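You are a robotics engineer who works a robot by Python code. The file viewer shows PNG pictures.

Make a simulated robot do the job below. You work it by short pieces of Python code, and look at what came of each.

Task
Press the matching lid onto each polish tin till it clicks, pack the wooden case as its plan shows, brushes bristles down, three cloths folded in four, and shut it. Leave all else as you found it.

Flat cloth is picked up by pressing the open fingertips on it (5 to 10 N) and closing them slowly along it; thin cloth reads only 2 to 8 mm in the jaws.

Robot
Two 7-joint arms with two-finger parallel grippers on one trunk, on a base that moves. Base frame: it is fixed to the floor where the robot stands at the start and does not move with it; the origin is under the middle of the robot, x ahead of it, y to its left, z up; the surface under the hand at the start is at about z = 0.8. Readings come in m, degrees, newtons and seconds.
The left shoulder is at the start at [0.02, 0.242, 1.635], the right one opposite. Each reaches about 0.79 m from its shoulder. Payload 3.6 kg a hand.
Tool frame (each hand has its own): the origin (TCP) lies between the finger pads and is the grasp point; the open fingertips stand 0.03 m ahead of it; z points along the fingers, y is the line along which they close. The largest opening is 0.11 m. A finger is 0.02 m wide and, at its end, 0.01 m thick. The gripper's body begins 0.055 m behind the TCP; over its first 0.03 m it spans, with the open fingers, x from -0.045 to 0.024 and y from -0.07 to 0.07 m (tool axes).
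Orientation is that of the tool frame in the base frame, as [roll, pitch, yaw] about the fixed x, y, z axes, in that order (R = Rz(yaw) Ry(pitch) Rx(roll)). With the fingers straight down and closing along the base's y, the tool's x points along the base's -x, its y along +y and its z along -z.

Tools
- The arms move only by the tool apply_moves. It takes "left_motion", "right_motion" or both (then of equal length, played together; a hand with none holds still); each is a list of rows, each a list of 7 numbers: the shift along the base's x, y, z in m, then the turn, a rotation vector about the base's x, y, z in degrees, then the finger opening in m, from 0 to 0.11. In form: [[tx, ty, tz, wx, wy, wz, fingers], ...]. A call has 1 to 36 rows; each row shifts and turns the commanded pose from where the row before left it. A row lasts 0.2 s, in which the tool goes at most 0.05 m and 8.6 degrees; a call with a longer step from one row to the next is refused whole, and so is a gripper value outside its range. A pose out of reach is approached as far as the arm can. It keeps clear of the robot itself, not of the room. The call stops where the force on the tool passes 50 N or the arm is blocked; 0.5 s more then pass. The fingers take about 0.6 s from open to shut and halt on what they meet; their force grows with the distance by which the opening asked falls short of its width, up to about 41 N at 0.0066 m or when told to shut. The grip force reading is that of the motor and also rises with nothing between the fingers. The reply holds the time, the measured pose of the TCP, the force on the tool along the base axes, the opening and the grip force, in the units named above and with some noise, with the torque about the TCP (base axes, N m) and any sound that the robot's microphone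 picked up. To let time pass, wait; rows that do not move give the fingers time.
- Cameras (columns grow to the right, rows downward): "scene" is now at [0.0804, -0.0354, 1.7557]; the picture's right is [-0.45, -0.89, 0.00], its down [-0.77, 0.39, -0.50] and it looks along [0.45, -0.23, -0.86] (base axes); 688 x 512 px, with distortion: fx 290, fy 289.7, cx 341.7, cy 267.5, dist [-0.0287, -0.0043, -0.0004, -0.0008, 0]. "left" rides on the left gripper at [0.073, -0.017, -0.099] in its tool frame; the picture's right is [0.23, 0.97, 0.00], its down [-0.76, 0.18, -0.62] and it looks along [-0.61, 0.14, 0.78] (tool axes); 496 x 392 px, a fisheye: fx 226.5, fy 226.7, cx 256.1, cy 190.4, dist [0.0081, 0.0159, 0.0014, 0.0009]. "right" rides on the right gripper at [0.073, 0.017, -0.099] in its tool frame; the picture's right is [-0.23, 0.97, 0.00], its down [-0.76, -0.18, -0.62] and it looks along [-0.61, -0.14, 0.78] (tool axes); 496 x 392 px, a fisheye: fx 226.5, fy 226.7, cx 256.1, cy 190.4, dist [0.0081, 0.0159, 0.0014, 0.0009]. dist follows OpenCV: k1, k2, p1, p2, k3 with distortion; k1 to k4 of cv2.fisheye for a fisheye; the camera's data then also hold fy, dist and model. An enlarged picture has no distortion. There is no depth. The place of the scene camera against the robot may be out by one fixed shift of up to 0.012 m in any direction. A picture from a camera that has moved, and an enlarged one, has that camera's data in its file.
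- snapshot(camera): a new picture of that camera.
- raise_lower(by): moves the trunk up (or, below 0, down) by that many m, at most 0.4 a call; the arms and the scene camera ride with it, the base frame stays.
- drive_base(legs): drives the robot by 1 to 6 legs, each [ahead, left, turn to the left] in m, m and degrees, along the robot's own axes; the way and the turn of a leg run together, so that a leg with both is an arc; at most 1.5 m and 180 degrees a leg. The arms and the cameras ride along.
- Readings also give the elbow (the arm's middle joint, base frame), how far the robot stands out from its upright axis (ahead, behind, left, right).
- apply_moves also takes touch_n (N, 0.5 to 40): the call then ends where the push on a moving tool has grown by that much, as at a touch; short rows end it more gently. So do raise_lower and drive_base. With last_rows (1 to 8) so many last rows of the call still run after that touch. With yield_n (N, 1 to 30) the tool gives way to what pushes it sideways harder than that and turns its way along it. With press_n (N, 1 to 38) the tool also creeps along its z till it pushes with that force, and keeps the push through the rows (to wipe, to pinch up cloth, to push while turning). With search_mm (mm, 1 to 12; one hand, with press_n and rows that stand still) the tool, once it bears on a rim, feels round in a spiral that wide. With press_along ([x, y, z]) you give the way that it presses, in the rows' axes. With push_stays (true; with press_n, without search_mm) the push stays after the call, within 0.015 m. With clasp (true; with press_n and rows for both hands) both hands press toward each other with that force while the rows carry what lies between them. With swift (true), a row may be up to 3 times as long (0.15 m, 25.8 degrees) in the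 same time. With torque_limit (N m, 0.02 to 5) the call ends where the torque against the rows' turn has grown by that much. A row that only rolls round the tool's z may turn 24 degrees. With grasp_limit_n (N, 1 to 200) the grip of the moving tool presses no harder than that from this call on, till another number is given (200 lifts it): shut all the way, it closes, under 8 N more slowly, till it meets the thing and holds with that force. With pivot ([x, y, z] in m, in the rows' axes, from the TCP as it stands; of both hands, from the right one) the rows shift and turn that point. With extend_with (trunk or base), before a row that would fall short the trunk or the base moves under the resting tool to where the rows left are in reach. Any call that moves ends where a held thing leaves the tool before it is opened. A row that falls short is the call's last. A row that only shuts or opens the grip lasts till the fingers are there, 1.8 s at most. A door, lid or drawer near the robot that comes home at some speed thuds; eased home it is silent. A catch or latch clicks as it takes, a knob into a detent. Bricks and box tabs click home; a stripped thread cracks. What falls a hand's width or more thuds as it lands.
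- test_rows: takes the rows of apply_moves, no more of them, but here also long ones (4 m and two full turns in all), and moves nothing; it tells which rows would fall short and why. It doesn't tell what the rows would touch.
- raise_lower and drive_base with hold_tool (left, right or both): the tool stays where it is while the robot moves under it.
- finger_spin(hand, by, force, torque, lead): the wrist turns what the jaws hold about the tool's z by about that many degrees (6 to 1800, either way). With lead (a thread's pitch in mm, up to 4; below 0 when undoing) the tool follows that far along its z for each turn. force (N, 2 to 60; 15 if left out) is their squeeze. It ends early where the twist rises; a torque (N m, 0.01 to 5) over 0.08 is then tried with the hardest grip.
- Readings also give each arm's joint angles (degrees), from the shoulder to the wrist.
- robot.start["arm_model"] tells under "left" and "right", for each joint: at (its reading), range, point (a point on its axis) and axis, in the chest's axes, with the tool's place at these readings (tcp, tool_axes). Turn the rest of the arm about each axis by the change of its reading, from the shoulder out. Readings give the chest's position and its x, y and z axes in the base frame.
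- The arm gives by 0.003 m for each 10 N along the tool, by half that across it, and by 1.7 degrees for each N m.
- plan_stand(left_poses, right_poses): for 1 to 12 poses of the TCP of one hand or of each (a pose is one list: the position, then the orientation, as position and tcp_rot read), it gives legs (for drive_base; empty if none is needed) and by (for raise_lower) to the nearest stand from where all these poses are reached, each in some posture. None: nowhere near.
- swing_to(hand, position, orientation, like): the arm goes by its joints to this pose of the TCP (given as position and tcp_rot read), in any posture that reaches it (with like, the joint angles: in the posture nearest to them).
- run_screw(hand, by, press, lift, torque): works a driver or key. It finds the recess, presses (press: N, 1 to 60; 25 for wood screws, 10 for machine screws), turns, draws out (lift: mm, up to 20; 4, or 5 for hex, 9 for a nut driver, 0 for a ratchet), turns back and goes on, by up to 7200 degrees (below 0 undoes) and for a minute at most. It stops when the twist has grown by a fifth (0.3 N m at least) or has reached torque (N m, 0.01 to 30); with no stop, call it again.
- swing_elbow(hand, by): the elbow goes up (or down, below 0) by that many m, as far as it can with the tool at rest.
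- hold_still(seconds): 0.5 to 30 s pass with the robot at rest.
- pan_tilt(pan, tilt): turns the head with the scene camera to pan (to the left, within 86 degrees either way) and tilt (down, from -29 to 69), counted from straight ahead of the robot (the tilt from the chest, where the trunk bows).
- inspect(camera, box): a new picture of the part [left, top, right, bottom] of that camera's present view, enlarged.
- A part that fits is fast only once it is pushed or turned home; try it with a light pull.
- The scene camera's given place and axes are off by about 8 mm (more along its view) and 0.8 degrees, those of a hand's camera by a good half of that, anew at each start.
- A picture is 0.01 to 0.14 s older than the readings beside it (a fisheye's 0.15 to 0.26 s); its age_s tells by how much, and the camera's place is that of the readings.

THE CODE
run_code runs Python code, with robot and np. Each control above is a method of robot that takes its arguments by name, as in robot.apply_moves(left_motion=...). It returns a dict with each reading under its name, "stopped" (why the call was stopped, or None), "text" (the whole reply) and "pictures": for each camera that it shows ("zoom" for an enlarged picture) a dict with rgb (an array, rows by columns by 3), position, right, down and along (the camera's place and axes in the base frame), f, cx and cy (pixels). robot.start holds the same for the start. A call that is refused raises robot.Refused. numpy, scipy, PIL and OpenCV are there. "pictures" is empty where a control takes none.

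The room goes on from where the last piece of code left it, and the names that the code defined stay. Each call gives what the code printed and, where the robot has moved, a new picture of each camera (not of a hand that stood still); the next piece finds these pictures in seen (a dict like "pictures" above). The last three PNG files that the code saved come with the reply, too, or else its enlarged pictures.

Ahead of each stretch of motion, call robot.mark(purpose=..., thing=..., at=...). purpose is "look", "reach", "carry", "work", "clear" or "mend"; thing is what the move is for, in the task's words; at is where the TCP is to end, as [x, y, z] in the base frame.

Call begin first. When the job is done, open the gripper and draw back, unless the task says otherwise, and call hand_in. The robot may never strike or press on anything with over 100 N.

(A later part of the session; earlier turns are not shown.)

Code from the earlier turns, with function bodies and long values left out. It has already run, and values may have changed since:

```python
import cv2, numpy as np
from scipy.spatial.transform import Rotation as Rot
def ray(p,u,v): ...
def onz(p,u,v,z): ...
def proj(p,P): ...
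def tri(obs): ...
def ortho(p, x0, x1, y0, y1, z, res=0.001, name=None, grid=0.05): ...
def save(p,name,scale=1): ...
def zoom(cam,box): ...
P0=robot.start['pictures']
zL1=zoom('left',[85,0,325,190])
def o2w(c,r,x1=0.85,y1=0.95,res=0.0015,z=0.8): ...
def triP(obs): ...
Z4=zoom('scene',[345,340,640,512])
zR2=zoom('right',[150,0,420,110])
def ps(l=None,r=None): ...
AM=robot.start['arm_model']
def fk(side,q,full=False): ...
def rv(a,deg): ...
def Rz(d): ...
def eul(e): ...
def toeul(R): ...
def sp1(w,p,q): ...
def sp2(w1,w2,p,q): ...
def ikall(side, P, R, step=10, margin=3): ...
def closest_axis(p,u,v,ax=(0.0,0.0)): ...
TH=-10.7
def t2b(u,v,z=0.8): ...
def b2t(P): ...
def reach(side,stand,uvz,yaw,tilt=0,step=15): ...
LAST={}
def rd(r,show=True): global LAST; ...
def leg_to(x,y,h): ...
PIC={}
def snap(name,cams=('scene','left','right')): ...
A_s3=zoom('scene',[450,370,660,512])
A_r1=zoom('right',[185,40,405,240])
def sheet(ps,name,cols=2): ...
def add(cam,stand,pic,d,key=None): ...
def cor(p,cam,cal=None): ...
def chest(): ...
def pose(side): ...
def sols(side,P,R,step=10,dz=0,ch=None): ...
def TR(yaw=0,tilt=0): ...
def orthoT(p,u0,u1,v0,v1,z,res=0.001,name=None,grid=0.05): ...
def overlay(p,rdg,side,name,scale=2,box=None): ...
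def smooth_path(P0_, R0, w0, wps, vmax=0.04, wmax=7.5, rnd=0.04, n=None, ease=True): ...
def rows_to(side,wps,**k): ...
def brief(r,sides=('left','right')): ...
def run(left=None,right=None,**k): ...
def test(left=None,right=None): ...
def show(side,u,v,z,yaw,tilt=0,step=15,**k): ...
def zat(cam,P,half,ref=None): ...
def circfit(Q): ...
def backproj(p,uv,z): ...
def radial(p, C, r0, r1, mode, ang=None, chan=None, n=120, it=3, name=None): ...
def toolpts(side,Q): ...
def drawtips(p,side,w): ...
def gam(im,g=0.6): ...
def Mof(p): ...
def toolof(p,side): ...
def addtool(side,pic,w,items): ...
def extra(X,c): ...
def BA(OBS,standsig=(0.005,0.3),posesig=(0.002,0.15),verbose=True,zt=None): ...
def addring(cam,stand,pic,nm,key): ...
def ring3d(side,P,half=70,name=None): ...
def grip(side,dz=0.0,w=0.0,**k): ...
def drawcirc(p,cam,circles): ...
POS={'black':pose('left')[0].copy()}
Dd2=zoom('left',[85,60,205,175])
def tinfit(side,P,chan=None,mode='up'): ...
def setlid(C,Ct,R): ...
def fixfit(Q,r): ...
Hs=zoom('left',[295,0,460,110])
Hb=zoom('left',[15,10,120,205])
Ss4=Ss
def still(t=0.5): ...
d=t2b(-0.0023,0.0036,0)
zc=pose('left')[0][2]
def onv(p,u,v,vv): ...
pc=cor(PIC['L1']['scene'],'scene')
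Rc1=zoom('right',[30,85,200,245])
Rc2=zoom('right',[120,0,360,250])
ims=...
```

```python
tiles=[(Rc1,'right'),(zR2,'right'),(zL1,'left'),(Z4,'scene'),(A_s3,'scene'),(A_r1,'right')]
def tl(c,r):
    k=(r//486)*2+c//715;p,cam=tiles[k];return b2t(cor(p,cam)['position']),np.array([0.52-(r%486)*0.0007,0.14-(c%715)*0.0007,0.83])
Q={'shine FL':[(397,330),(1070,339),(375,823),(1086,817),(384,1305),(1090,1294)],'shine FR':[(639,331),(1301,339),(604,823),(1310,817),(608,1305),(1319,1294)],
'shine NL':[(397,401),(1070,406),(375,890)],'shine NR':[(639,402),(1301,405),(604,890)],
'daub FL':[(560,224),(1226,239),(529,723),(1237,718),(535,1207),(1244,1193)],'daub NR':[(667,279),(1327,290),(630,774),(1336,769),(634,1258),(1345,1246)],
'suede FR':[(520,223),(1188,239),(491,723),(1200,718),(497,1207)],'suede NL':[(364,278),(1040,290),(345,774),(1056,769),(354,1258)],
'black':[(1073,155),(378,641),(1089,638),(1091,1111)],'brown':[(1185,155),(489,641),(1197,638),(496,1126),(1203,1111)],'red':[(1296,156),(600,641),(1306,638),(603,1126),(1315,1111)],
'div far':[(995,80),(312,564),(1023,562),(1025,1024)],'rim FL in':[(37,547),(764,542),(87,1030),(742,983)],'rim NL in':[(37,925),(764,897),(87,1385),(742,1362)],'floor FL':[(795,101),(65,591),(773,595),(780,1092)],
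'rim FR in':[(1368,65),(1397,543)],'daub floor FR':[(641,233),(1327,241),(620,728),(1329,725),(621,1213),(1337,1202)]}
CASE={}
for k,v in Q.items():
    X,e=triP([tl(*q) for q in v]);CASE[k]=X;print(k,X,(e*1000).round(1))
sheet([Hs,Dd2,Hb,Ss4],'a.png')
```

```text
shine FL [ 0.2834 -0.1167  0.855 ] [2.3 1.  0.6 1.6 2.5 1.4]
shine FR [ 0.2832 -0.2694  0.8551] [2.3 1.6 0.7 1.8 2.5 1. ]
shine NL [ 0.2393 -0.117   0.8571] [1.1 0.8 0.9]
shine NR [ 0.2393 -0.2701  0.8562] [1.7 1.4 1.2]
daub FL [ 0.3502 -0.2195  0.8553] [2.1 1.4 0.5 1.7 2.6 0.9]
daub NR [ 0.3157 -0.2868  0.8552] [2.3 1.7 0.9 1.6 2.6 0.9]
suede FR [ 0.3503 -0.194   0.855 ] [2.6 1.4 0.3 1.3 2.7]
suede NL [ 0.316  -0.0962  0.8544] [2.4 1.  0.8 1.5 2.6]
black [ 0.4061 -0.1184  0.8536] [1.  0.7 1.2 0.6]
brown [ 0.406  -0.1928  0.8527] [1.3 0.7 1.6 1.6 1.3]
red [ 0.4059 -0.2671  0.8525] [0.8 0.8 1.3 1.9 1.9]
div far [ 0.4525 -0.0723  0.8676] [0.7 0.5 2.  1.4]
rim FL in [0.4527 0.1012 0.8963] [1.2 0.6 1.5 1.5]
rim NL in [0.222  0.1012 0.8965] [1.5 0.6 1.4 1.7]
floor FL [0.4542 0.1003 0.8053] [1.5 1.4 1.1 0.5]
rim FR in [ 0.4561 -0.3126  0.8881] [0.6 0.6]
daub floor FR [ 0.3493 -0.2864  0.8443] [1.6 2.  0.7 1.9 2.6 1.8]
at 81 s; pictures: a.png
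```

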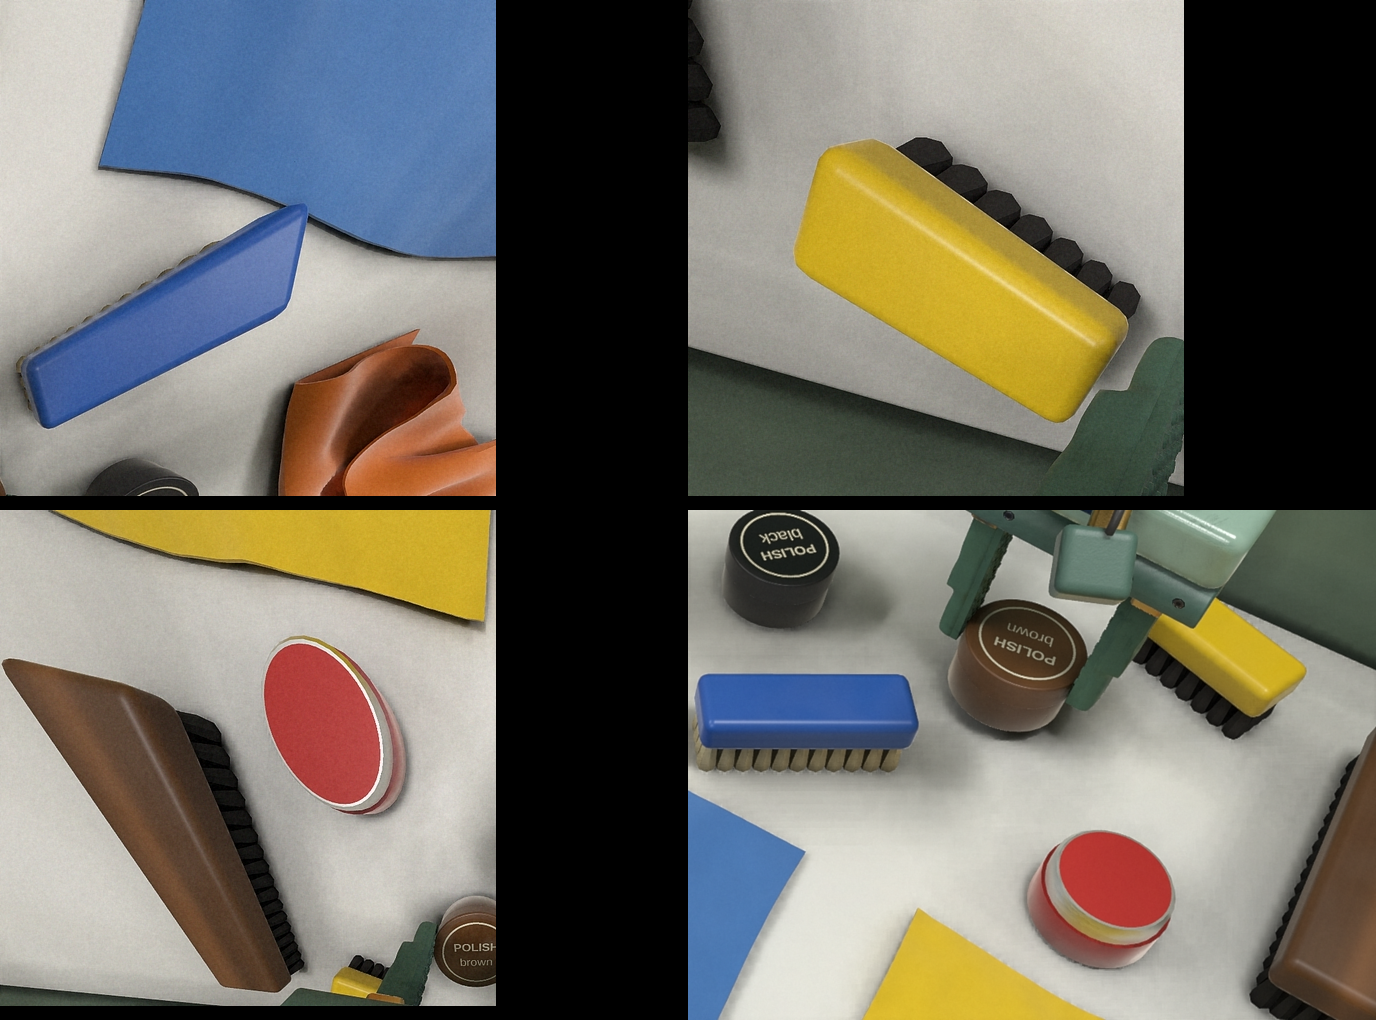

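```python
c0,Rc=chest();x0,y0,h0=LAST['robot x, y, heading'];b=np.array([x0,y0,0]);chB=(b+Rz(47)@(c0-b),Rz(47)@Rc)
for a in[(0.521,0.36,0.85,0),(0.406,-0.267,0.894,0),(0.406,-0.267,0.98,0),(0.60,0.555,0.85,0),(0.261,-0.193,0.90,-90),(0.53,0.51,0.855,-54),(0.665,0.365,0.85,-20,12),(0.333,-0.253,0.895,0,12)]: show('right',*a,step=30,ch=chB)
```

```text
right (0.521, 0.36, 0.85) 0 0
    [ 108.   50. -144.  105.   99.  -52.  102.] [0.49 0.16 1.25]
    [ 72.  61. -94. 105.  95. -82. 106.] [0.46 0.1  1.15]
    [  33.   52.  -41.  105.   92. -111.  108.] [0.41 0.09 1.05]
    [  19.   32.  -12.  105.   89. -140.  108.] [0.34 0.14 0.97]
right (0.406, -0.267, 0.894) 0 0
    [ 121.  131. -111.   56.  107.  -96.   -7.] [ 0.19 -0.08  1.14]
    [ 140.  134.  -98.   56.   89. -114.   -4.] [ 0.21 -0.06  1.09]
    [ 160.  135.  -85.   56.   70. -128.   -8.] [ 0.24 -0.03  1.05]
    [   3.  100. -110.   56. -133.  -58.  -65.] [ 0.35 -0.04  1.25]
    [  80.  117. -130.   56.  151.  -62.  -28.] [ 0.25 -0.08  1.24]
    [ 101.  125. -122.   56.  126.  -77.  -14.] [ 0.21 -0.09  1.2 ]
right (0.406, -0.267, 0.98) 0 0
    [ 113.  132.  -95.   63.  113. -111.    3.] [ 0.18 -0.09  1.17]
    [ 136.  132.  -86.   63.  101. -134.   10.] [ 0.21 -0.07  1.11]
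    [ 159.  130.  -78.   63.   86. -155.   12.] [ 0.26 -0.04  1.07]
    [ -34.  109.  -98.   63. -103.  -75.  -71.] [ 0.39 -0.    1.28]
    [   7.  113. -111.   63. -140.  -62.  -61.] [ 0.34 -0.03  1.32]
    [  66.  125. -111.   63.  150.  -71.  -21.] [ 0.22 -0.08  1.29]
    [  90.  129. -104.   63.  129.  -90.   -6.] [ 0.19 -0.09  1.24]
right (0.6, 0.555, 0.85) 0 0
    [  53.   -4.    0.   51.   38. -120.   78.] [0.37 0.38 1.03]
    [  89.   18. -120.   51.  126.  -72.   85.] [0.47 0.33 1.17]
    [ 77.  21. -88.  51. 105. -88.  92.] [0.46 0.32 1.12]
    [  64.   17.  -57.   51.   86. -104.   93.] [0.44 0.32 1.08]
    [  56.    8.  -27.   51.   65. -116.   89.] [0.41 0.34 1.04]
right (0.261, -0.193, 0.9) -90 0
    [-42. 106. -93.  96. -83. -60. -26.] [ 0.39 -0.    1.27]
    [  18.  115. -128.   96. -120.  -35.  -19.] [ 0.32 -0.04  1.33]
    [  71.  143. -128.   96.  126.  -44.   70.] [ 0.12 -0.07  1.31]
right (0.53, 0.51, 0.855) -54 0
    [  35.   -4.   -2.   83.   55. -146.  150.] [0.31 0.34 0.97]
    [  96.   30. -124.   83.  112.  -66.  159.] [0.49 0.27 1.2 ]
    [ 74.  36. -88.  83. 100. -91. 165.] [0.48 0.24 1.12]
    [  52.   29.  -54.   83.   90. -116.  168.] [0.43 0.24 1.04]
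    [  39.   15.  -25.   83.   78. -137.  165.] [0.37 0.28 0.98]
right (0.665, 0.365, 0.85) -20 12
    [  37.   15.    5.   75.   44. -122.   87.] [0.37 0.26 0.98]
    [ 101.   42. -138.   75.  107.  -54.  105.] [0.49 0.2  1.22]
    [ 79.  50. -98.  75.  93. -77. 109.] [0.48 0.16 1.15]
    [ 53.  46. -54.  75.  80. -98. 108.] [0.45 0.16 1.08]
    [  39.   32.  -21.   75.   65. -115.  101.] [0.41 0.19 1.01]
right (0.333, -0.253, 0.895) 0 12
    [ -61.  100.  -77.   76.  -71.  -75. -102.] [ 0.38 -0.02  1.23]
    [  21.  106. -134.   76. -104.  -53. -103.] [ 0.33 -0.05  1.28]
    [  53.  119. -139.   76. -150.  -38.  -84.] [ 0.25 -0.07  1.3 ]
    [  74.  132. -132.   76.  159.  -40.  -49.] [ 0.17 -0.09  1.28]
    [  93.  143. -121.   76.  127.  -58.  -26.] [ 0.11 -0.08  1.22]
at 81 s; pictures: none, as the robot has not moved
```

```python
DATA=[('left',[109.0,5.0,-108.0,109.2,-107.3,83.3,-103.1]),('left',[87.1,0.3,-120.2,93.0,-116.7,70.8,-104.0]),('left',[105.6,106.0,-134.4,90.6,-111.1,63.6,-132.0]),('left',[96.9,70.5,-108.5,78.4,-110.6,85.5,-154.7]),('left',[82.9,63.8,-107.0,68.0,-104.2,71.4,-153.1]),('left',[84.4,64.8,-107.6,86.7,-114.1,72.3,-138.4]),('left',[80.8,40.9,-103.2,57.8,-108.6,74.9,-148.2]),('left',[90.5,118.1,-127.5,124.0,-131.9,62.8,-126.7]),('left',[82.9,18.8,-102.8,53.5,-113.5,81.5,-160.1]),('left',[80.0,94.7,-116.5,112.2,-123.1,58.8,-125.2]),('left',[83.5,16.1,-105.1,72.2,-119.9,81.4,-147.5]),('left',[98.3,53.8,-107.5,123.2,-124.7,90.3,-129.3]),('right',[75.1,65.2,-70.5,129.5,122.7,-117.3,93.8]),('right',[51.9,57.1,-74.5,113.1,93.0,-97.4,76.8])]
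QREF={'left':np.array(AM['left']['at']),'right':np.array([49.9,55.6,-73.0,110.4,93.7,-98.4,75.3])}
for sd,q in DATA:
    P,R=fk(sd,q);S=[x for x,e in ikall(sd,P,R,2) if (x[5]>0)==(q[5]>0)]
    b=min(S,key=lambda x:((x-QREF[sd])**2).sum());b2=min(S,key=lambda x:((x-QREF[sd])[:4]**2).sum())
    print(np.array(q).round(0),b.round(0),b2.round(0))
# lid of the case
pz=cor(Z4,'scene');pl=cor(zL1,'left');pr=cor(zR2,'right');print(zoom('scene',[600,300,688,512])['f'])
save(PIC['L1']['scene']['rgb'][170:380,500:688],'a.png',4)
print(b2t(tri([(cor(Z4,'scene'),643,269),(cor(P0['right'],'right'),228,216),(cor(P0['left'],'left'),15,146)])[0]))
print(tri([(cor(PIC['L1']['scene'],'scene'),672,193),(cor(PIC['A1']['scene'],'scene'),596,260),(cor(P0['right'],'right'),478,200)]))
```

```text
[ 109.    5. -108.  109. -107.   83. -103.] [  96.    8.  -96.  109. -124.  102. -110.] [  90.    8.  -90.  109. -133.  111. -115.]
[  87.    0. -120.   93. -117.   71. -104.] [  77.    5. -108.   93. -132.   86. -112.] [  75.    5. -106.   93. -134.   88. -113.]
[ 106.  106. -134.   91. -111.   64. -132.] [  78.  101. -116.   91. -100.   53. -129.] [  72.  101. -111.   91.  -98.   52. -129.]
[  97.   70. -108.   78. -111.   86. -155.] [  89.   71.  -97.   78. -116.   89. -156.] [  89.   71.  -97.   78. -116.   89. -156.]
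[  83.   64. -107.   68. -104.   71. -153.] [  77.   64.  -98.   68. -109.   75. -154.] [  84.   64. -109.   68. -103.   71. -153.]
[  84.   65. -108.   87. -114.   72. -138.] [  79.   65. -100.   87. -117.   75. -140.] [  82.   65. -105.   87. -115.   74. -139.]
[  81.   41. -103.   58. -109.   75. -148.] [  78.   41.  -98.   58. -113.   78. -149.] [  83.   40. -108.   58. -104.   73. -148.]
[  90.  118. -128.  124. -132.   63. -127.] [  67.  112. -113.  124. -127.   49. -116.] [  62.  112. -110.  124. -126.   47. -114.]
[  83.   19. -103.   54. -114.   82. -160.] [  81.   19.  -99.   53. -117.   83. -161.] [  84.   19. -106.   53. -110.   80. -160.]
[  80.   95. -116.  112. -123.   59. -125.] [  77.   95. -114.  112. -123.   59. -125.] [  77.   95. -114.  112. -123.   59. -125.]
[  84.   16. -105.   72. -120.   81. -148.] [  83.   16. -104.   72. -121.   83. -148.] [  83.   16. -104.   72. -121.   83. -148.]
[  98.   54. -108.  123. -125.   90. -129.] [  97.   54. -106.  123. -125.   91. -130.] [  91.   55.  -99.  123. -129.   96. -132.]
[  75.   65.  -70.  130.  123. -117.   94.] [  75.   65.  -70.  129.  123. -118.   94.] [  64.   63.  -57.  129.  126. -126.   98.]
[ 52.  57. -74. 113.  93. -97.  77.] [ 50.  57. -72. 113.  93. -99.  77.] [ 50.  57. -72. 113.  93. -99.  77.]
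609.0
[ 0.5172 -0.3176  1.137 ]
(array([0.5266, 0.0112, 1.1393]), array([0.0012, 0.001 , 0.0003]))
at 81 s; pictures: a.png
```

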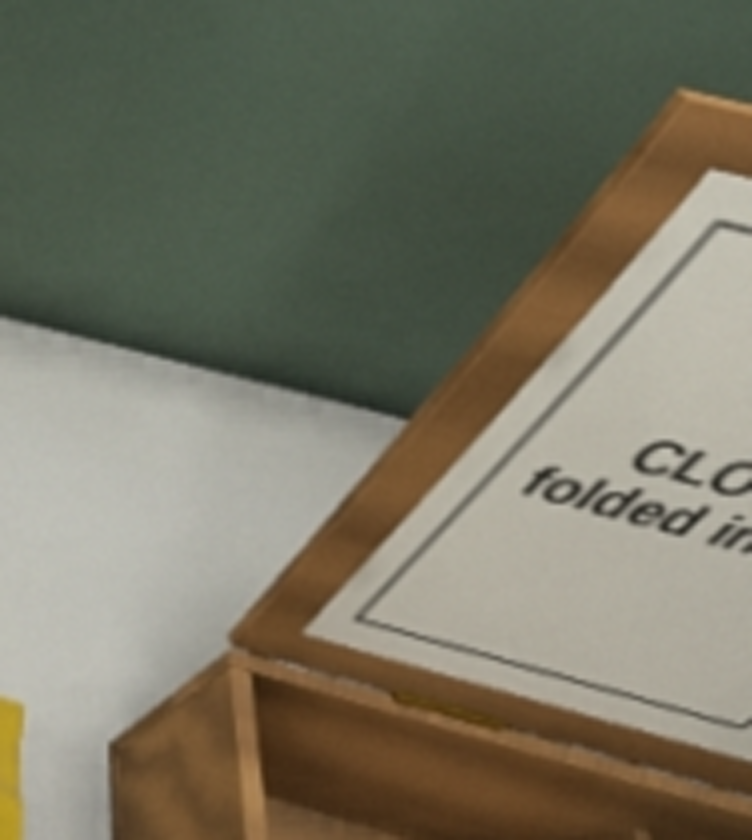

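```python
LID=dict(h=np.array([0.461,0,0.8965]),top=np.array([0.510,0,1.139]),v=(-0.318,0.109))
def dlid(P,LID=LID):
    P=np.atleast_2d(P);a=LID['top']-LID['h'];L=np.linalg.norm(a);a=a/L
    s=np.clip((P-LID['h'])@a,0,L);v=np.clip(P[:,1],*LID['v']);Q=LID['h']+np.outer(s,a);Q[:,1]=v
    return np.linalg.norm(P-Q,axis=1)
def links(side,q,ch):
    c0,Rc=ch;P,R,pts,_=fk(side,q,True);T=Rz(-TH);pts=(pts@Rc.T+c0)@T.T;P=T@(Rc@P+c0);R=T@Rc@R
    t=np.linspace(0,1,12)[:,None]
    up=pts[1]+(pts[3]-pts[1])*t;fo=pts[3]+(pts[5]-pts[3])*t;ha=pts[5]+(P-0.085*R[:,2]-pts[5])*t
    sg=-1 if side=='left' else 1
    box=np.array([[x,y,z] for x in(-.045,.024) for y in(-.063,0,.063) for z in(-.055,-.09)]+[[.073+x,sg*.017+y,-.105+z] for x in(-.02,.025) for y in(-.022,.022) for z in(-.02,.02)])@R.T+P
    return np.vstack([up,fo,ha,box]),np.r_[np.linspace(.06,.052,12),np.linspace(.052,.042,12),np.linspace(.048,.04,12),np.zeros(len(box))]
def predict(side,P,R,ch,ref=None,step=5):
    c0,Rc=ch;ref=QREF[side] if ref is None else ref
    S=[x for x,e in ikall(side,Rc.T@(P-c0),Rc.T@R,step,margin=1) if (x[5]>0)==(ref[5]>0)]
    return min(S,key=lambda x:((x-ref)**2).sum()) if S else None
def clear(side,P,R,ch,ref=None):
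    q=predict(side,P,R,ch,ref)
    if q is None: return None
    L,rad=links(side,q,ch)
    return dict(q=q.round(0),elbow=L[11].round(2),lid=round((dlid(L)-rad).min(),3),back=round((0.735-L[:,0]-rad).min(),3),right=round((L[:,1]-rad+0.352).min(),3))
def chest_at(u0,v0,h,dz=0):
    c0,Rc=chest();x0,y0,h0=LAST['robot x, y, heading'];b=np.array([x0,y0,0]);M=Rz(h+TH-h0)
    return t2b(u0,v0,0)+M@(c0-b)+[0,0,dz],M@Rc
TG={'red':(0.521,0.36,0.85,0,0),'black':(0.60,0.555,0.85,0,0),'brown':(0.605,0.436,0.85,0,0),'shine':(0.575,0.275,0.855,0,0),'shine up':(0.52,0.275,0.93,0,0),'daub':(0.665,0.365,0.85,-20,12),'suede':(0.53,0.51,0.855,-54,0),'mid':(0.40,0.25,0.97,0,0),'mid2':(0.38,0.05,0.97,0,0),'Pred':(0.406,-0.267,0.894,0,0),'Pshine':(0.261,-0.193,0.9,-90,0),'Pdaub':(0.333,-0.253,0.895,0,12)}
for st in[(-0.008,0.42,27),(-0.008,0.45,35),(-0.008,0.48,20)]:
    print(st);ch=chest_at(*st)
    for k,(u,v,z,y,t) in TG.items(): print('  ',k,clear('right',t2b(u,v,z),TR(y,t),ch))
```

```text
(-0.008, 0.42, 27)
   red {'q': array([ 53.,  53., -67., 102.,  94., -99., 102.]), 'elbow': array([0.41, 0.1 , 1.09]), 'lid': np.float64(0.028), 'back': np.float64(0.166), 'right': np.float64(0.399)}
   black {'q': array([ 70.,  12., -70.,  46.,  92., -98.,  88.]), 'elbow': array([0.43, 0.33, 1.1 ]), 'lid': np.float64(0.179), 'back': np.float64(0.087), 'right': np.float64(0.527)}
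   brown {'q': array([  63.,   34.,  -67.,   71.,   95., -101.,   91.]), 'elbow': array([0.44, 0.2 , 1.09]), 'lid': np.float64(0.061), 'back': np.float64(0.082), 'right': np.float64(0.504)}
   shine {'q': array([ 56.,  63., -69.,  93.,  98., -90.,  83.]), 'elbow': array([0.4 , 0.06, 1.13]), 'lid': np.float64(-0.001), 'back': np.float64(0.112), 'right': np.float64(0.36)}
   shine up {'q': array([ 64.,  73., -72., 114., 106., -98.,  97.]), 'elbow': array([0.38, 0.02, 1.17]), 'lid': np.float64(0.023), 'back': np.float64(0.167), 'right': np.float64(0.324)}
   daub {'q': array([ 63.,  41., -68.,  70.,  83., -92., 103.]), 'elbow': array([0.44, 0.17, 1.1 ]), 'lid': np.float64(0.036), 'back': np.float64(0.018), 'right': np.float64(0.47)}
   suede {'q': array([  66.,   29.,  -75.,   81.,   96., -102.,  163.]), 'elbow': array([0.44, 0.24, 1.09]), 'lid': np.float64(0.09), 'back': np.float64(0.127), 'right': np.float64(0.527)}
   mid {'q': array([ 24.,  88., -33., 142., 107., -99., 112.]), 'elbow': array([ 0.33, -0.03,  1.21]), 'lid': np.float64(0.088), 'back': np.float64(0.287), 'right': np.float64(0.273)}
   mid2 {'q': array([ 70., 126., -92., 133., 106., -73.,  55.]), 'elbow': array([ 0.15, -0.07,  1.3 ]), 'lid': np.float64(0.061), 'back': np.float64(0.307), 'right': np.float64(0.23)}
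   Pred {'q': array([ 117.,  113., -127.,   45.,  122.,  -85.,  -15.]), 'elbow': array([ 0.21, -0.07,  1.17]), 'lid': np.float64(0.02), 'back': np.float64(0.281), 'right': np.float64(0.022)}
   Pshine {'q': array([  84.,  139., -119.,   92.,  117.,  -62.,   80.]), 'elbow': array([ 0.07, -0.06,  1.26]), 'lid': np.float64(0.146), 'back': np.float64(0.411), 'right': np.float64(0.111)}
   Pdaub {'q': array([ 114.,  137., -112.,   70.,  112.,  -79.,  -17.]), 'elbow': array([ 0.09, -0.06,  1.15]), 'lid': np.float64(0.106), 'back': np.float64(0.369), 'right': np.float64(0.036)}
(-0.008, 0.45, 35)
   red {'q': array([ 47.,  72., -67., 110.,  92., -86.,  99.]), 'elbow': array([0.42, 0.11, 1.14]), 'lid': np.float64(0.027), 'back': np.float64(0.166), 'right': np.float64(0.407)}
   black {'q': array([  64.,   34.,  -67.,   69.,   95., -100.,   98.]), 'elbow': array([0.46, 0.3 , 1.09]), 'lid': np.float64(0.146), 'back': np.float64(0.087), 'right': np.float64(0.582)}
   brown {'q': array([ 56.,  53., -64.,  85.,  97., -96.,  93.]), 'elbow': array([0.45, 0.2 , 1.1 ]), 'lid': np.float64(0.047), 'back': np.float64(0.082), 'right': np.float64(0.496)}
   shine {'q': array([ 47.,  80., -68., 100.,  99., -77.,  78.]), 'elbow': array([0.41, 0.08, 1.17]), 'lid': np.float64(0.007), 'back': np.float64(0.112), 'right': np.float64(0.377)}
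   shine up {'q': array([ 53.,  92., -69., 120., 104., -83.,  88.]), 'elbow': array([0.38, 0.04, 1.22]), 'lid': np.float64(0.04), 'back': np.float64(0.167), 'right': np.float64(0.345)}
   daub {'q': array([ 55.,  59., -65.,  82.,  85., -87., 104.]), 'elbow': array([0.45, 0.17, 1.11]), 'lid': np.float64(0.027), 'back': np.float64(0.018), 'right': np.float64(0.466)}
   suede {'q': array([ 63.,  47., -76.,  95.,  96., -97., 166.]), 'elbow': array([0.47, 0.23, 1.1 ]), 'lid': np.float64(0.078), 'back': np.float64(0.128), 'right': np.float64(0.534)}
   mid None
   mid2 {'q': array([  75.,  141., -101.,  128.,  108.,  -71.,   40.]), 'elbow': array([ 0.14, -0.01,  1.3 ]), 'lid': np.float64(0.061), 'back': np.float64(0.307), 'right': np.float64(0.291)}
   Pred None
   Pshine {'q': array([  87.,  145., -124.,   76.,  128.,  -63.,   65.]), 'elbow': array([ 0.1 , -0.01,  1.25]), 'lid': np.float64(0.146), 'back': np.float64(0.411), 'right': np.float64(0.111)}
   Pdaub {'q': array([124., 140., -97.,  48., 105., -92., -29.]), 'elbow': array([ 0.15, -0.  ,  1.12]), 'lid': np.float64(0.106), 'back': np.float64(0.369), 'right': np.float64(0.036)}
(-0.008, 0.48, 20)
   red {'q': array([ 55.,  52., -68.,  99.,  94., -99.,  94.]), 'elbow': array([0.37, 0.12, 1.09]), 'lid': np.float64(0.062), 'back': np.float64(0.166), 'right': np.float64(0.418)}
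   black {'q': array([ 69.,  11., -70.,  48.,  91., -99.,  84.]), 'elbow': array([0.41, 0.34, 1.09]), 'lid': np.float64(0.197), 'back': np.float64(0.087), 'right': np.float64(0.568)}
   brown {'q': array([  64.,   32.,  -67.,   68.,   94., -101.,   84.]), 'elbow': array([0.41, 0.23, 1.08]), 'lid': np.float64(0.094), 'back': np.float64(0.082), 'right': np.float64(0.526)}
   shine {'q': array([ 54.,  58., -63.,  87.,  98., -95.,  75.]), 'elbow': array([0.36, 0.09, 1.11]), 'lid': np.float64(0.029), 'back': np.float64(0.112), 'right': np.float64(0.392)}
   shine up {'q': array([  58.,   69.,  -63.,  108.,  107., -103.,   89.]), 'elbow': array([0.34, 0.05, 1.15]), 'lid': np.float64(0.048), 'back': np.float64(0.167), 'right': np.float64(0.351)}
   daub {'q': array([ 65.,  37., -69.,  65.,  83., -90.,  94.]), 'elbow': array([0.41, 0.2 , 1.1 ]), 'lid': np.float64(0.074), 'back': np.float64(0.018), 'right': np.float64(0.498)}
   suede {'q': array([  65.,   28.,  -75.,   82.,   95., -103.,  157.]), 'elbow': array([0.41, 0.25, 1.08]), 'lid': np.float64(0.111), 'back': np.float64(0.127), 'right': np.float64(0.548)}
   mid {'q': array([ 36.,  89., -45., 137., 108., -97.,  99.]), 'elbow': array([ 0.27, -0.  ,  1.21]), 'lid': np.float64(0.088), 'back': np.float64(0.287), 'right': np.float64(0.295)}
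   mid2 {'q': array([ 66., 119., -86., 123., 111., -74.,  45.]), 'elbow': array([ 0.13, -0.03,  1.29]), 'lid': np.float64(0.061), 'back': np.float64(0.307), 'right': np.float64(0.27)}
   Pred None
   Pshine {'q': array([  83.,  125., -118.,   78.,  126.,  -64.,   72.]), 'elbow': array([ 0.08, -0.03,  1.25]), 'lid': np.float64(0.146), 'back': np.float64(0.411), 'right': np.float64(0.111)}
   Pdaub {'q': array([ 124.,  120., -120.,   49.,  117.,  -81.,  -27.]), 'elbow': array([ 0.13, -0.03,  1.15]), 'lid': np.float64(0.106), 'back': np.float64(0.369), 'right': np.float64(0.036)}
at 81 s; pictures: none, as the robot has not moved
```

```python
TG={'red':(0.521,0.36,0.85,0,0),'black':(0.60,0.555,0.85,30,18),'brown':(0.605,0.436,0.85,0,0),'shine':(0.575,0.275,0.855,0,0),'shine up':(0.52,0.275,0.93,0,0),'daub':(0.665,0.365,0.85,-20,15),'suede':(0.53,0.51,0.855,-54,0),'mid':(0.40,0.22,0.97,0,0),'mid2':(0.38,0.05,0.97,0,0),'Pred':(0.406,-0.267,0.894,0,0),'Pblack':(0.406,-0.118,0.894,0,18),'Pshine':(0.261,-0.193,0.9,-90,0),'Pdaub':(0.333,-0.253,0.895,0,15)}
def fmt(c): return None if c is None else 'q %s el %s lid %.3f back %.3f right %.3f'%(c['q'],c['elbow'],c['lid'],c['back'],c['right'])
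for st in[(-0.008,0.42,15),(-0.008,0.43,10),(0.005,0.435,12)]:
    print(st);ch=chest_at(*st)
    for k,(u,v,z,y,t) in TG.items(): print('  ',k,fmt(clear('right',t2b(u,v,z),TR(y,t),ch)))
```

```text
(-0.008, 0.42, 15)
   red q [  60.   35.  -70.   88.   94. -105.   97.] el [0.37 0.11 1.07] lid 0.055 back 0.166 right 0.413
   black q [ 70.   2. -76.  48.  74. -77.  54.] el [0.38 0.3  1.09] lid 0.166 back 0.081 right 0.497
   brown q [ 69.  12. -70.  49.  92. -99.  79.] el [0.4  0.24 1.09] lid 0.113 back 0.082 right 0.497
   shine q [  60.   42.  -66.   80.   96. -101.   80.] el [0.37 0.08 1.09] lid 0.018 back 0.112 right 0.377
   shine up q [  66.   52.  -68.  102.  107. -111.   98.] el [0.36 0.03 1.12] lid 0.033 back 0.167 right 0.334
   daub q [ 69.  20. -72.  52.  77. -89.  94.] el [0.4  0.2  1.09] lid 0.081 back 0.021 right 0.497
   suede q [  69.    9.  -77.   62.   94. -102.  152.] el [0.39 0.26 1.09] lid 0.131 back 0.127 right 0.497
   mid q [  59.   73.  -64.  134.  112. -110.  109.] el [ 0.29 -0.05  1.16] lid 0.063 back 0.287 right 0.252
   mid2 q [ 54. 106. -70. 129. 108. -80.  64.] el [ 0.16 -0.1   1.27] lid 0.061 back 0.307 right 0.198
   Pred q [ 39.  92. -76.  49. 143. -71. -17.] el [ 0.21 -0.09  1.21] lid 0.020 back 0.281 right 0.022
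   Pblack q [  70.  110. -103.  102.   99.  -38.   17.] el [ 0.12 -0.11  1.26] lid 0.041 back 0.303 right 0.171
   Pshine q [  63.  121. -107.   96.  121.  -50.   84.] el [ 0.08 -0.1   1.29] lid 0.146 back 0.411 right 0.111
   Pdaub q [ 103.  120. -120.   76.  118.  -62.  -16.] el [ 0.07 -0.1   1.2 ] lid 0.109 back 0.373 right 0.036
(-0.008, 0.43, 10)
   red q [  64.   29.  -75.   83.   95. -102.   93.] el [0.36 0.12 1.08] lid 0.067 back 0.166 right 0.421
   black q [ 71.  -6. -78.  37.  75. -73.  47.] el [0.36 0.32 1.1 ] lid 0.196 back 0.081 right 0.496
   brown q [ 72.   3. -73.  37.  92. -95.  71.] el [0.38 0.27 1.1 ] lid 0.145 back 0.082 right 0.496
   shine q [ 66.  36. -72.  74.  97. -99.  76.] el [0.36 0.09 1.1 ] lid 0.028 back 0.112 right 0.389
   shine up q [  68.   45.  -69.   97.  107. -113.   95.] el [0.35 0.04 1.12] lid 0.042 back 0.167 right 0.345
   daub q [ 72.  11. -75.  41.  78. -84.  87.] el [0.39 0.23 1.1 ] lid 0.109 back 0.021 right 0.496
   suede q [  69.    2.  -75.   55.   91. -102.  147.] el [0.37 0.27 1.09] lid 0.154 back 0.127 right 0.496
   mid q [  65.   66.  -68.  130.  113. -112.  107.] el [ 0.28 -0.04  1.16] lid 0.063 back 0.287 right 0.258
   mid2 q [ 61.  97. -71. 125. 110. -89.  66.] el [ 0.15 -0.1   1.24] lid 0.061 back 0.307 right 0.196
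   Pred q [ 42.  83. -62.  42. 129. -81. -12.] el [ 0.2  -0.09  1.18] lid 0.020 back 0.281 right 0.022
   Pblack q [ 55. 103. -88.  99. 101. -38.  16.] el [ 0.12 -0.11  1.26] lid 0.041 back 0.303 right 0.171
   Pshine q [  63.  115. -101.   95.  119.  -56.   88.] el [ 0.06 -0.1   1.28] lid 0.146 back 0.411 right 0.111
   Pdaub q [  92.  109. -118.   74.  126.  -55.  -19.] el [ 0.08 -0.11  1.22] lid 0.109 back 0.373 right 0.036
(0.005, 0.435, 12)
   red q [  63.   35.  -76.   90.   95. -102.   97.] el [0.38 0.11 1.08] lid 0.053 back 0.166 right 0.412
   black q [ 68.   1. -76.  51.  72. -79.  55.] el [0.39 0.29 1.08] lid 0.161 back 0.081 right 0.505
   brown q [ 70.  12. -74.  51.  94. -98.  80.] el [0.4  0.24 1.1 ] lid 0.108 back 0.082 right 0.505
   shine q [ 64.  41. -72.  81.  97. -98.  79.] el [0.37 0.08 1.1 ] lid 0.018 back 0.112 right 0.377
   shine up q [  71.   51.  -75.  103.  107. -107.   96.] el [0.36 0.03 1.14] lid 0.034 back 0.167 right 0.334
   daub q [ 68.  18. -71.  54.  76. -90.  94.] el [0.4  0.2  1.09] lid 0.081 back 0.021 right 0.500
   suede q [  68.    8.  -77.   65.   93. -103.  153.] el [0.39 0.26 1.08] lid 0.129 back 0.127 right 0.505
   mid q [  60.   71.  -64.  134.  112. -111.  108.] el [ 0.28 -0.05  1.16] lid 0.063 back 0.287 right 0.255
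   mid2 q [ 52. 105. -67. 128. 108. -80.  62.] el [ 0.16 -0.09  1.27] lid 0.061 back 0.307 right 0.205
   Pred q [ 55.  88. -87.  45. 139. -75. -17.] el [ 0.21 -0.08  1.2 ] lid 0.020 back 0.281 right 0.022
   Pblack q [  70.  108. -102.  100.  101.  -39.   14.] el [ 0.12 -0.1   1.25] lid 0.041 back 0.303 right 0.171
   Pshine q [  62.  118. -105.   94.  121.  -52.   82.] el [ 0.08 -0.09  1.29] lid 0.146 back 0.411 right 0.111
   Pdaub q [ 100.  115. -120.   74.  122.  -60.  -20.] el [ 0.07 -0.1   1.2 ] lid 0.109 back 0.373 right 0.036
at 81 s; pictures: none, as the robot has not moved
```

```python
robot.mark(purpose='reach',thing='red polish tin',at=t2b(0.52,0.36,0.853).tolist())
D=t2b(-0.008,0.42);lg=leg_to(D[0],D[1],TH+14);print(lg)
r=rd(robot.drive_base(legs=[lg]),False);brief(r);print(r['robot x, y, heading'],b2t([*r['robot x, y, heading'][:2],0]))
r=rd(robot.pan_tilt(pan=-30,tilt=48),False)
snap('B0');
```

```text
[0.003694019265615095, 0.03817883626733867, 26.1]
left uvz [0.3215 0.7295 0.9596] rpy [ 0.3  0.  20.8] F [0.  0.  0.2] T [0.01 0.01 0.  ] w 0.0508 grip 0.0 
    q [98.3, 53.7, -107.5, 123.1, -124.6, 90.3, -129.4] elbow [0.144 0.946 1.224]
right uvz [0.4177 0.2436 1.01  ] rpy [-0.2 -0.1 21.8] F [ 0.1 -0.2  0.1] T [0.02 0.04 0.  ] w 0.1099 grip 0.0 
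    q [74.8, 65.1, -70.5, 129.4, 122.3, -117.1, 93.6] elbow [ 0.321 -0.029  1.177]
t 83.2 stopped: None []
[0.071, 0.4136, 2.8] [-0.007   0.4196  0.    ]
at 85 s; pictures: scene, right, left
```

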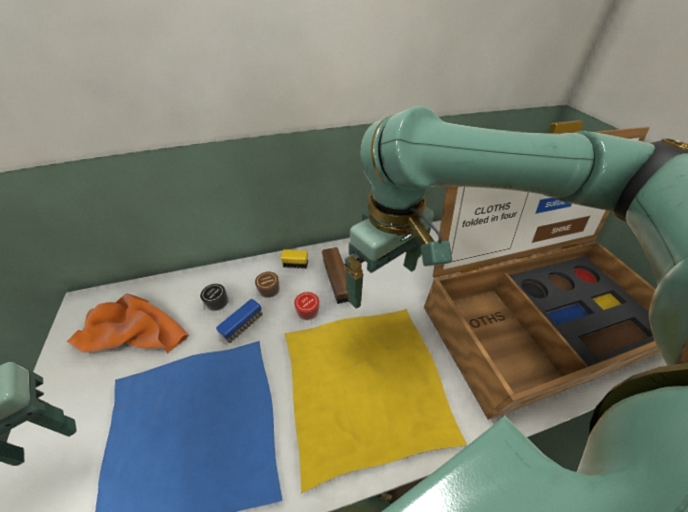

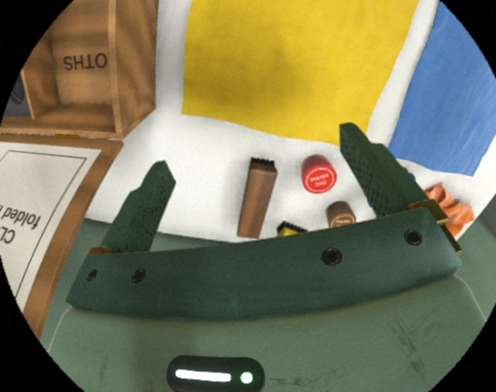

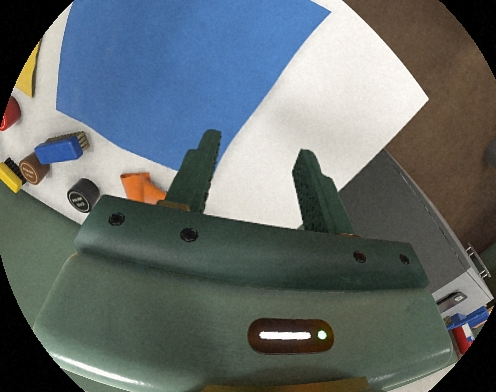

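```python
def rest(rows,n=2): return rows+[[0,0,0,0,0,0,rows[-1][6]]]*n
r=run(right=rest(rows_to('right',[(t2b(0.52,0.36,0.94),TR(0),0.068),(t2b(0.52,0.36,0.882),None,None)],rnd=0.04,vmax=0.035)))
Cb,Ct,k,Db=ring3d('right',t2b(0.52,0.36,0.833),55,name='a.png');print('red',b2t(Cb),Ct,k)
C2,r_,k,_=radial(cor(Db,'right'),t2b(0.52,0.36,0.833),0.015,0.0245,'ridge');print(b2t(C2),r_)
```

```text
right uvz [0.5199 0.3603 0.8816] rpy [-0.1 -0.1 -0.1] F [ 0.2 -0.2  0.3] T [0.02 0.05 0.01] w 0.068 grip 0.0 
    q [67.2, 34.8, -75.8, 90.5, 99.5, -105.1, 100.2] elbow [0.383 0.106 1.099]
t 87.1 stopped: None ["right joints allow a turn about the tool's z of: [70.0, -270.0]"]
red [0.5248 0.3597 0.837 ] [-0.0048 -0.0006  0.0445] 120
[0.5269 0.3592 0.833 ] 0.02135427822982297
at 87 s; pictures: scene, right, a.png
```

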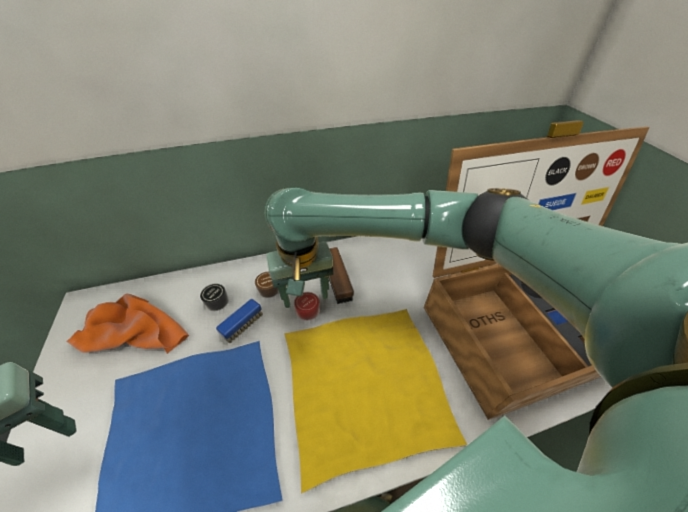

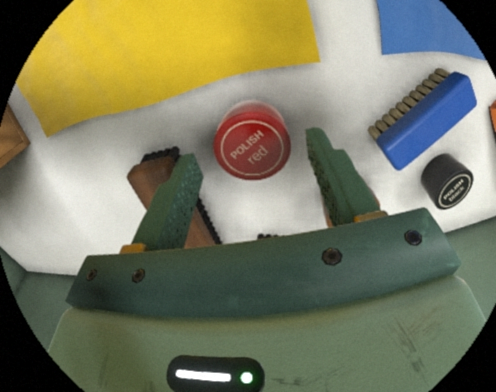

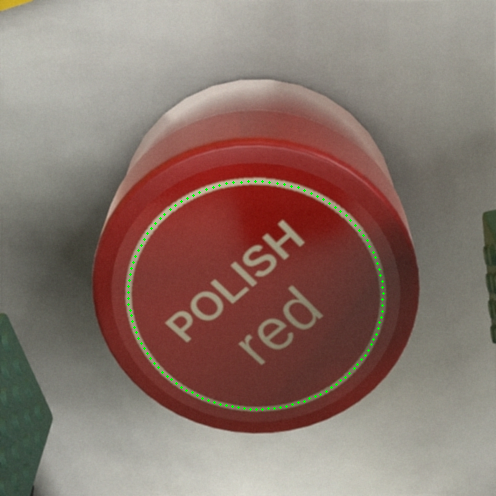

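```python
G3=zoom('right',[160,140,220,200]);G4=zoom('right',[285,112,345,172]);Ss=zoom('scene',[270,275,345,330])
def drawtips(p,cam,side,w):
    im=gam(p,0.7).copy();pc=cor(p,cam)
    for s in(1,-1):
        y=s*(w/2+0.0009)
        cv2.polylines(im,[np.round(proj(pc,toolpts(side,[[-.0097,y,.0],[-.0097,y,.03],[.0097,y,.03],[.0097,y,.0]]))).astype(np.int32)],False,(255,0,255),1)
    return im
sheet([drawtips(G3,'right','right',0.068),drawtips(G4,'right','right',0.068),drawtips(Ss,'scene','right',0.068)],'a.png')
C2,r_,k,_=radial(cor(Ss,'scene'),t2b(0.52,0.36,0.833),0.015,0.0245,'ridge');print(b2t(C2),r_)
```

```text
[0.5219 0.3631 0.833 ] 0.020724328707006655
at 87 s; pictures: a.png
```

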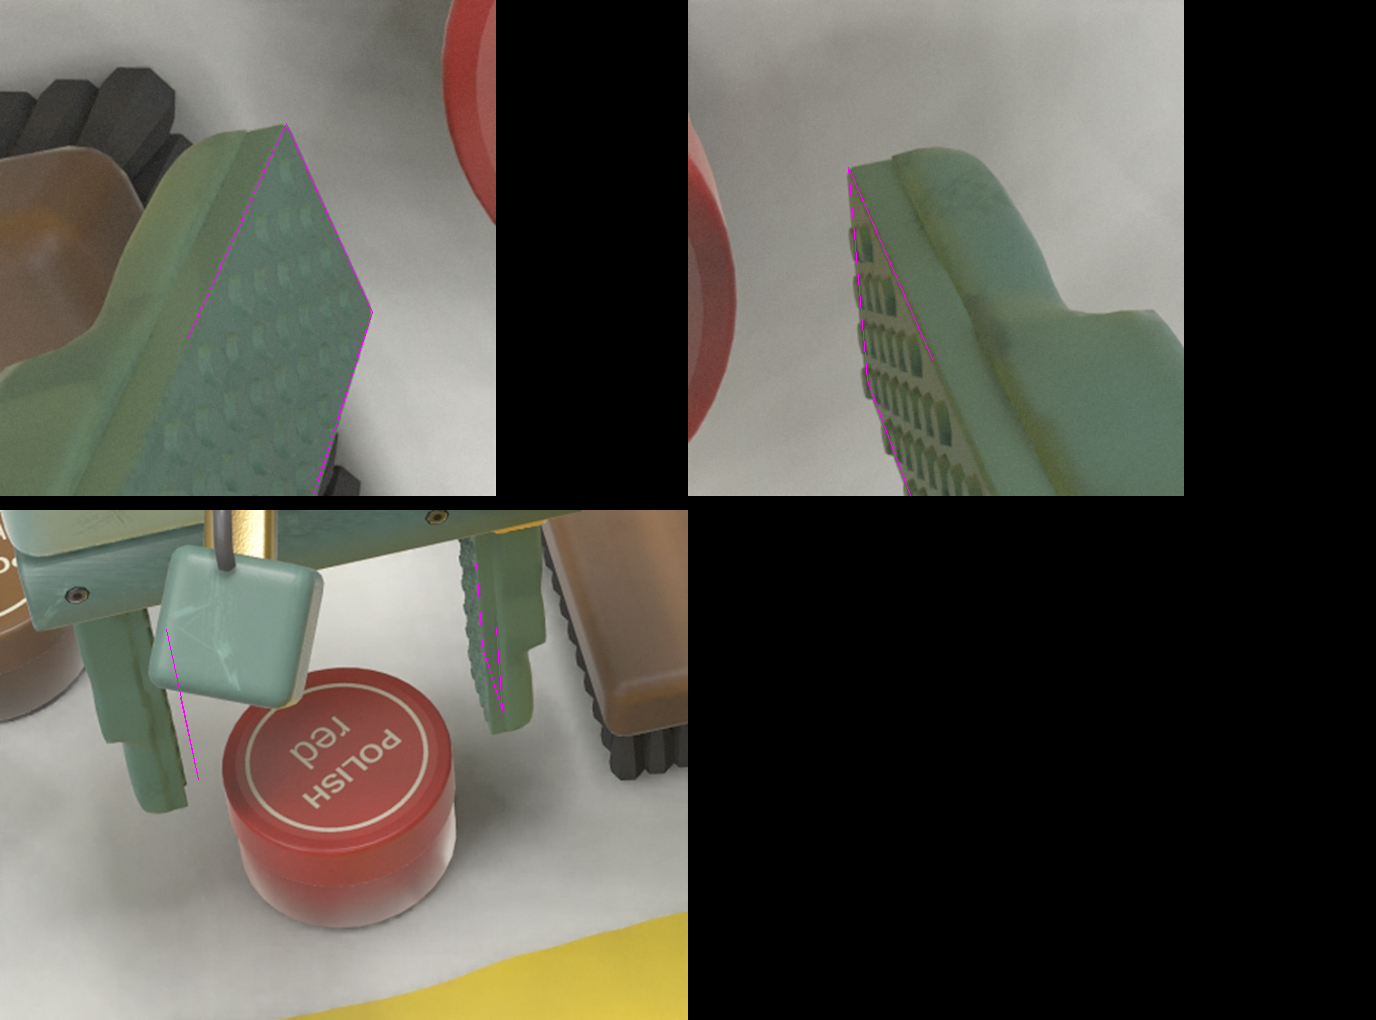

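```python
Pt,Rt=pose('right');T=Cb-Rt@[0,0,0.020]
r=run(right=rows_to('right',[(T,TR(0),None)],vmax=0.014))
r=grip('right')
robot.mark(purpose='carry',thing='red polish tin into its pocket',at=t2b(0.408,-0.267,0.90).tolist())
def pathclear(side,rows):
    P,R=pose(side);ch=chest();out=[]
    for w in rows:
        P=P+w[:3];R=Rot.from_rotvec(np.radians(w[3:6])).as_matrix()@R;c=clear(side,P,R,ch)
        out.append([np.nan]*3 if c is None else [c['lid'],c['back'],c['right']])
    out=np.array(out);print('min clear lid/back/right',np.nanmin(out,0),'rows',np.nanargmin(out,0),'unreach',np.isnan(out[:,0]).sum());return out
W=[(t2b(0.52,0.36,0.90),None,None),(t2b(0.39,0.24,0.98),None,None),(t2b(0.37,-0.05,0.98),None,None),(t2b(0.405,-0.264,0.975),None,None)]
rw=rest(rows_to('right',W,rnd=0.05));print(len(rw));pathclear('right',rw);test(right=rw+[[0,0,-0.04,0,0,0,0]]*2)
```

```text
right uvz [0.5246 0.3594 0.8573] rpy [-0.1  0.  -0.1] F [0.1 0.  0.1] T [0.01 0.02 0.  ] w 0.068 grip 0.2 
    q [64.9, 33.5, -75.6, 86.7, 96.0, -101.9, 96.6] elbow [0.379 0.111 1.087]
t 88.4 stopped: None ["right joints allow a turn about the tool's z of: [70.0, -270.0]"]
right uvz [0.5244 0.3593 0.8578] rpy [ 0.   0.3 -0.1] F [ 0.6 -0.7  1.7] T [0.01 0.08 0.  ] w 0.0528 grip 40.6 
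    q [64.9, 33.6, -75.7, 87.1, 95.6, -102.0, 97.0] elbow [0.379 0.111 1.088]
t 89.4 stopped: None ["right joints allow a turn about the tool's z of: [70.0, -270.0]"]
22
min clear lid/back/right [0.037 0.166 0.025] rows [19  0 19] unreach 0
TEST: every row is in reach
at 89 s; pictures: scene, right
```

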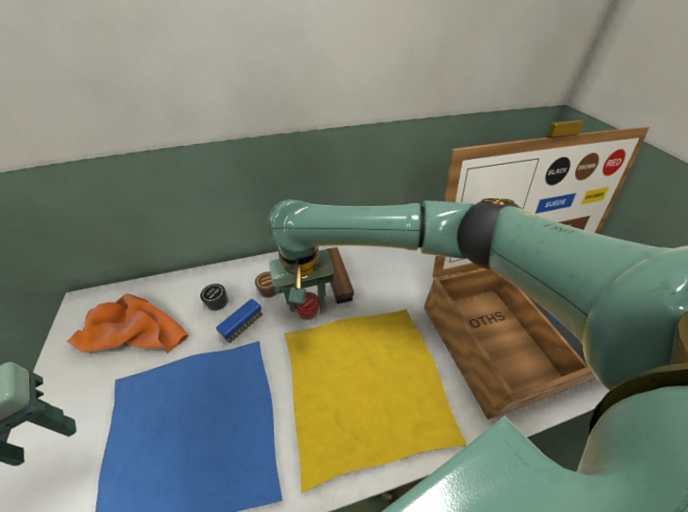

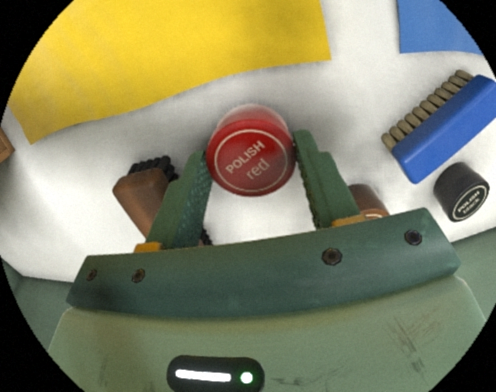

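```python
def onu(p,u,v,uu):
    d=b2t(ray(p,u,v));o=b2t(p['position']);return o+d*(uu-o[0])/d[0]
pc=cor(PIC['B0']['scene'],'scene');q=onu(pc,568,105,0.737);print('corner',q,b2t(onz(pc,688,157,q[2])),onu(pc,100,158,0.737))
if q[1]<-0.345:
    r=run(right=rw)
    Pt,Rt=pose('right');Cl,Ct,k,D=ring3d('right',Pt+Rt@[0,0,0.02],60);print('lid',b2t(Cl),Ct,k)
    Dp=zoom('right',[170,10,400,190])
    _=orthoT(cor(Dp,'right'),0.29,0.47,-0.33,-0.13,0.857,0.00025,'a.png',0.01)
```

```text
corner [ 0.737  -0.3674  1.0981] [ 0.4557 -0.3956  1.0981] [0.737  0.6735 1.0986]
right uvz [ 0.4048 -0.2648  0.9749] rpy [0.1 0.3 0. ] F [-0.1 -0.  -0.5] T [-0.    0.01  0.  ] w 0.0528 grip 40.8 
    q [69.4, 98.8, -84.5, 58.9, 130.7, -87.8, -2.5] elbow [ 0.171 -0.108  1.237]
t 93.9 stopped: None ["right joints allow a turn about the tool's z of: [180.0, -170.0]"]
lid [ 0.4058 -0.265   0.954 ] [-0.0008 -0.      0.0207] 120
at 94 s; pictures: scene, right, a.png
```

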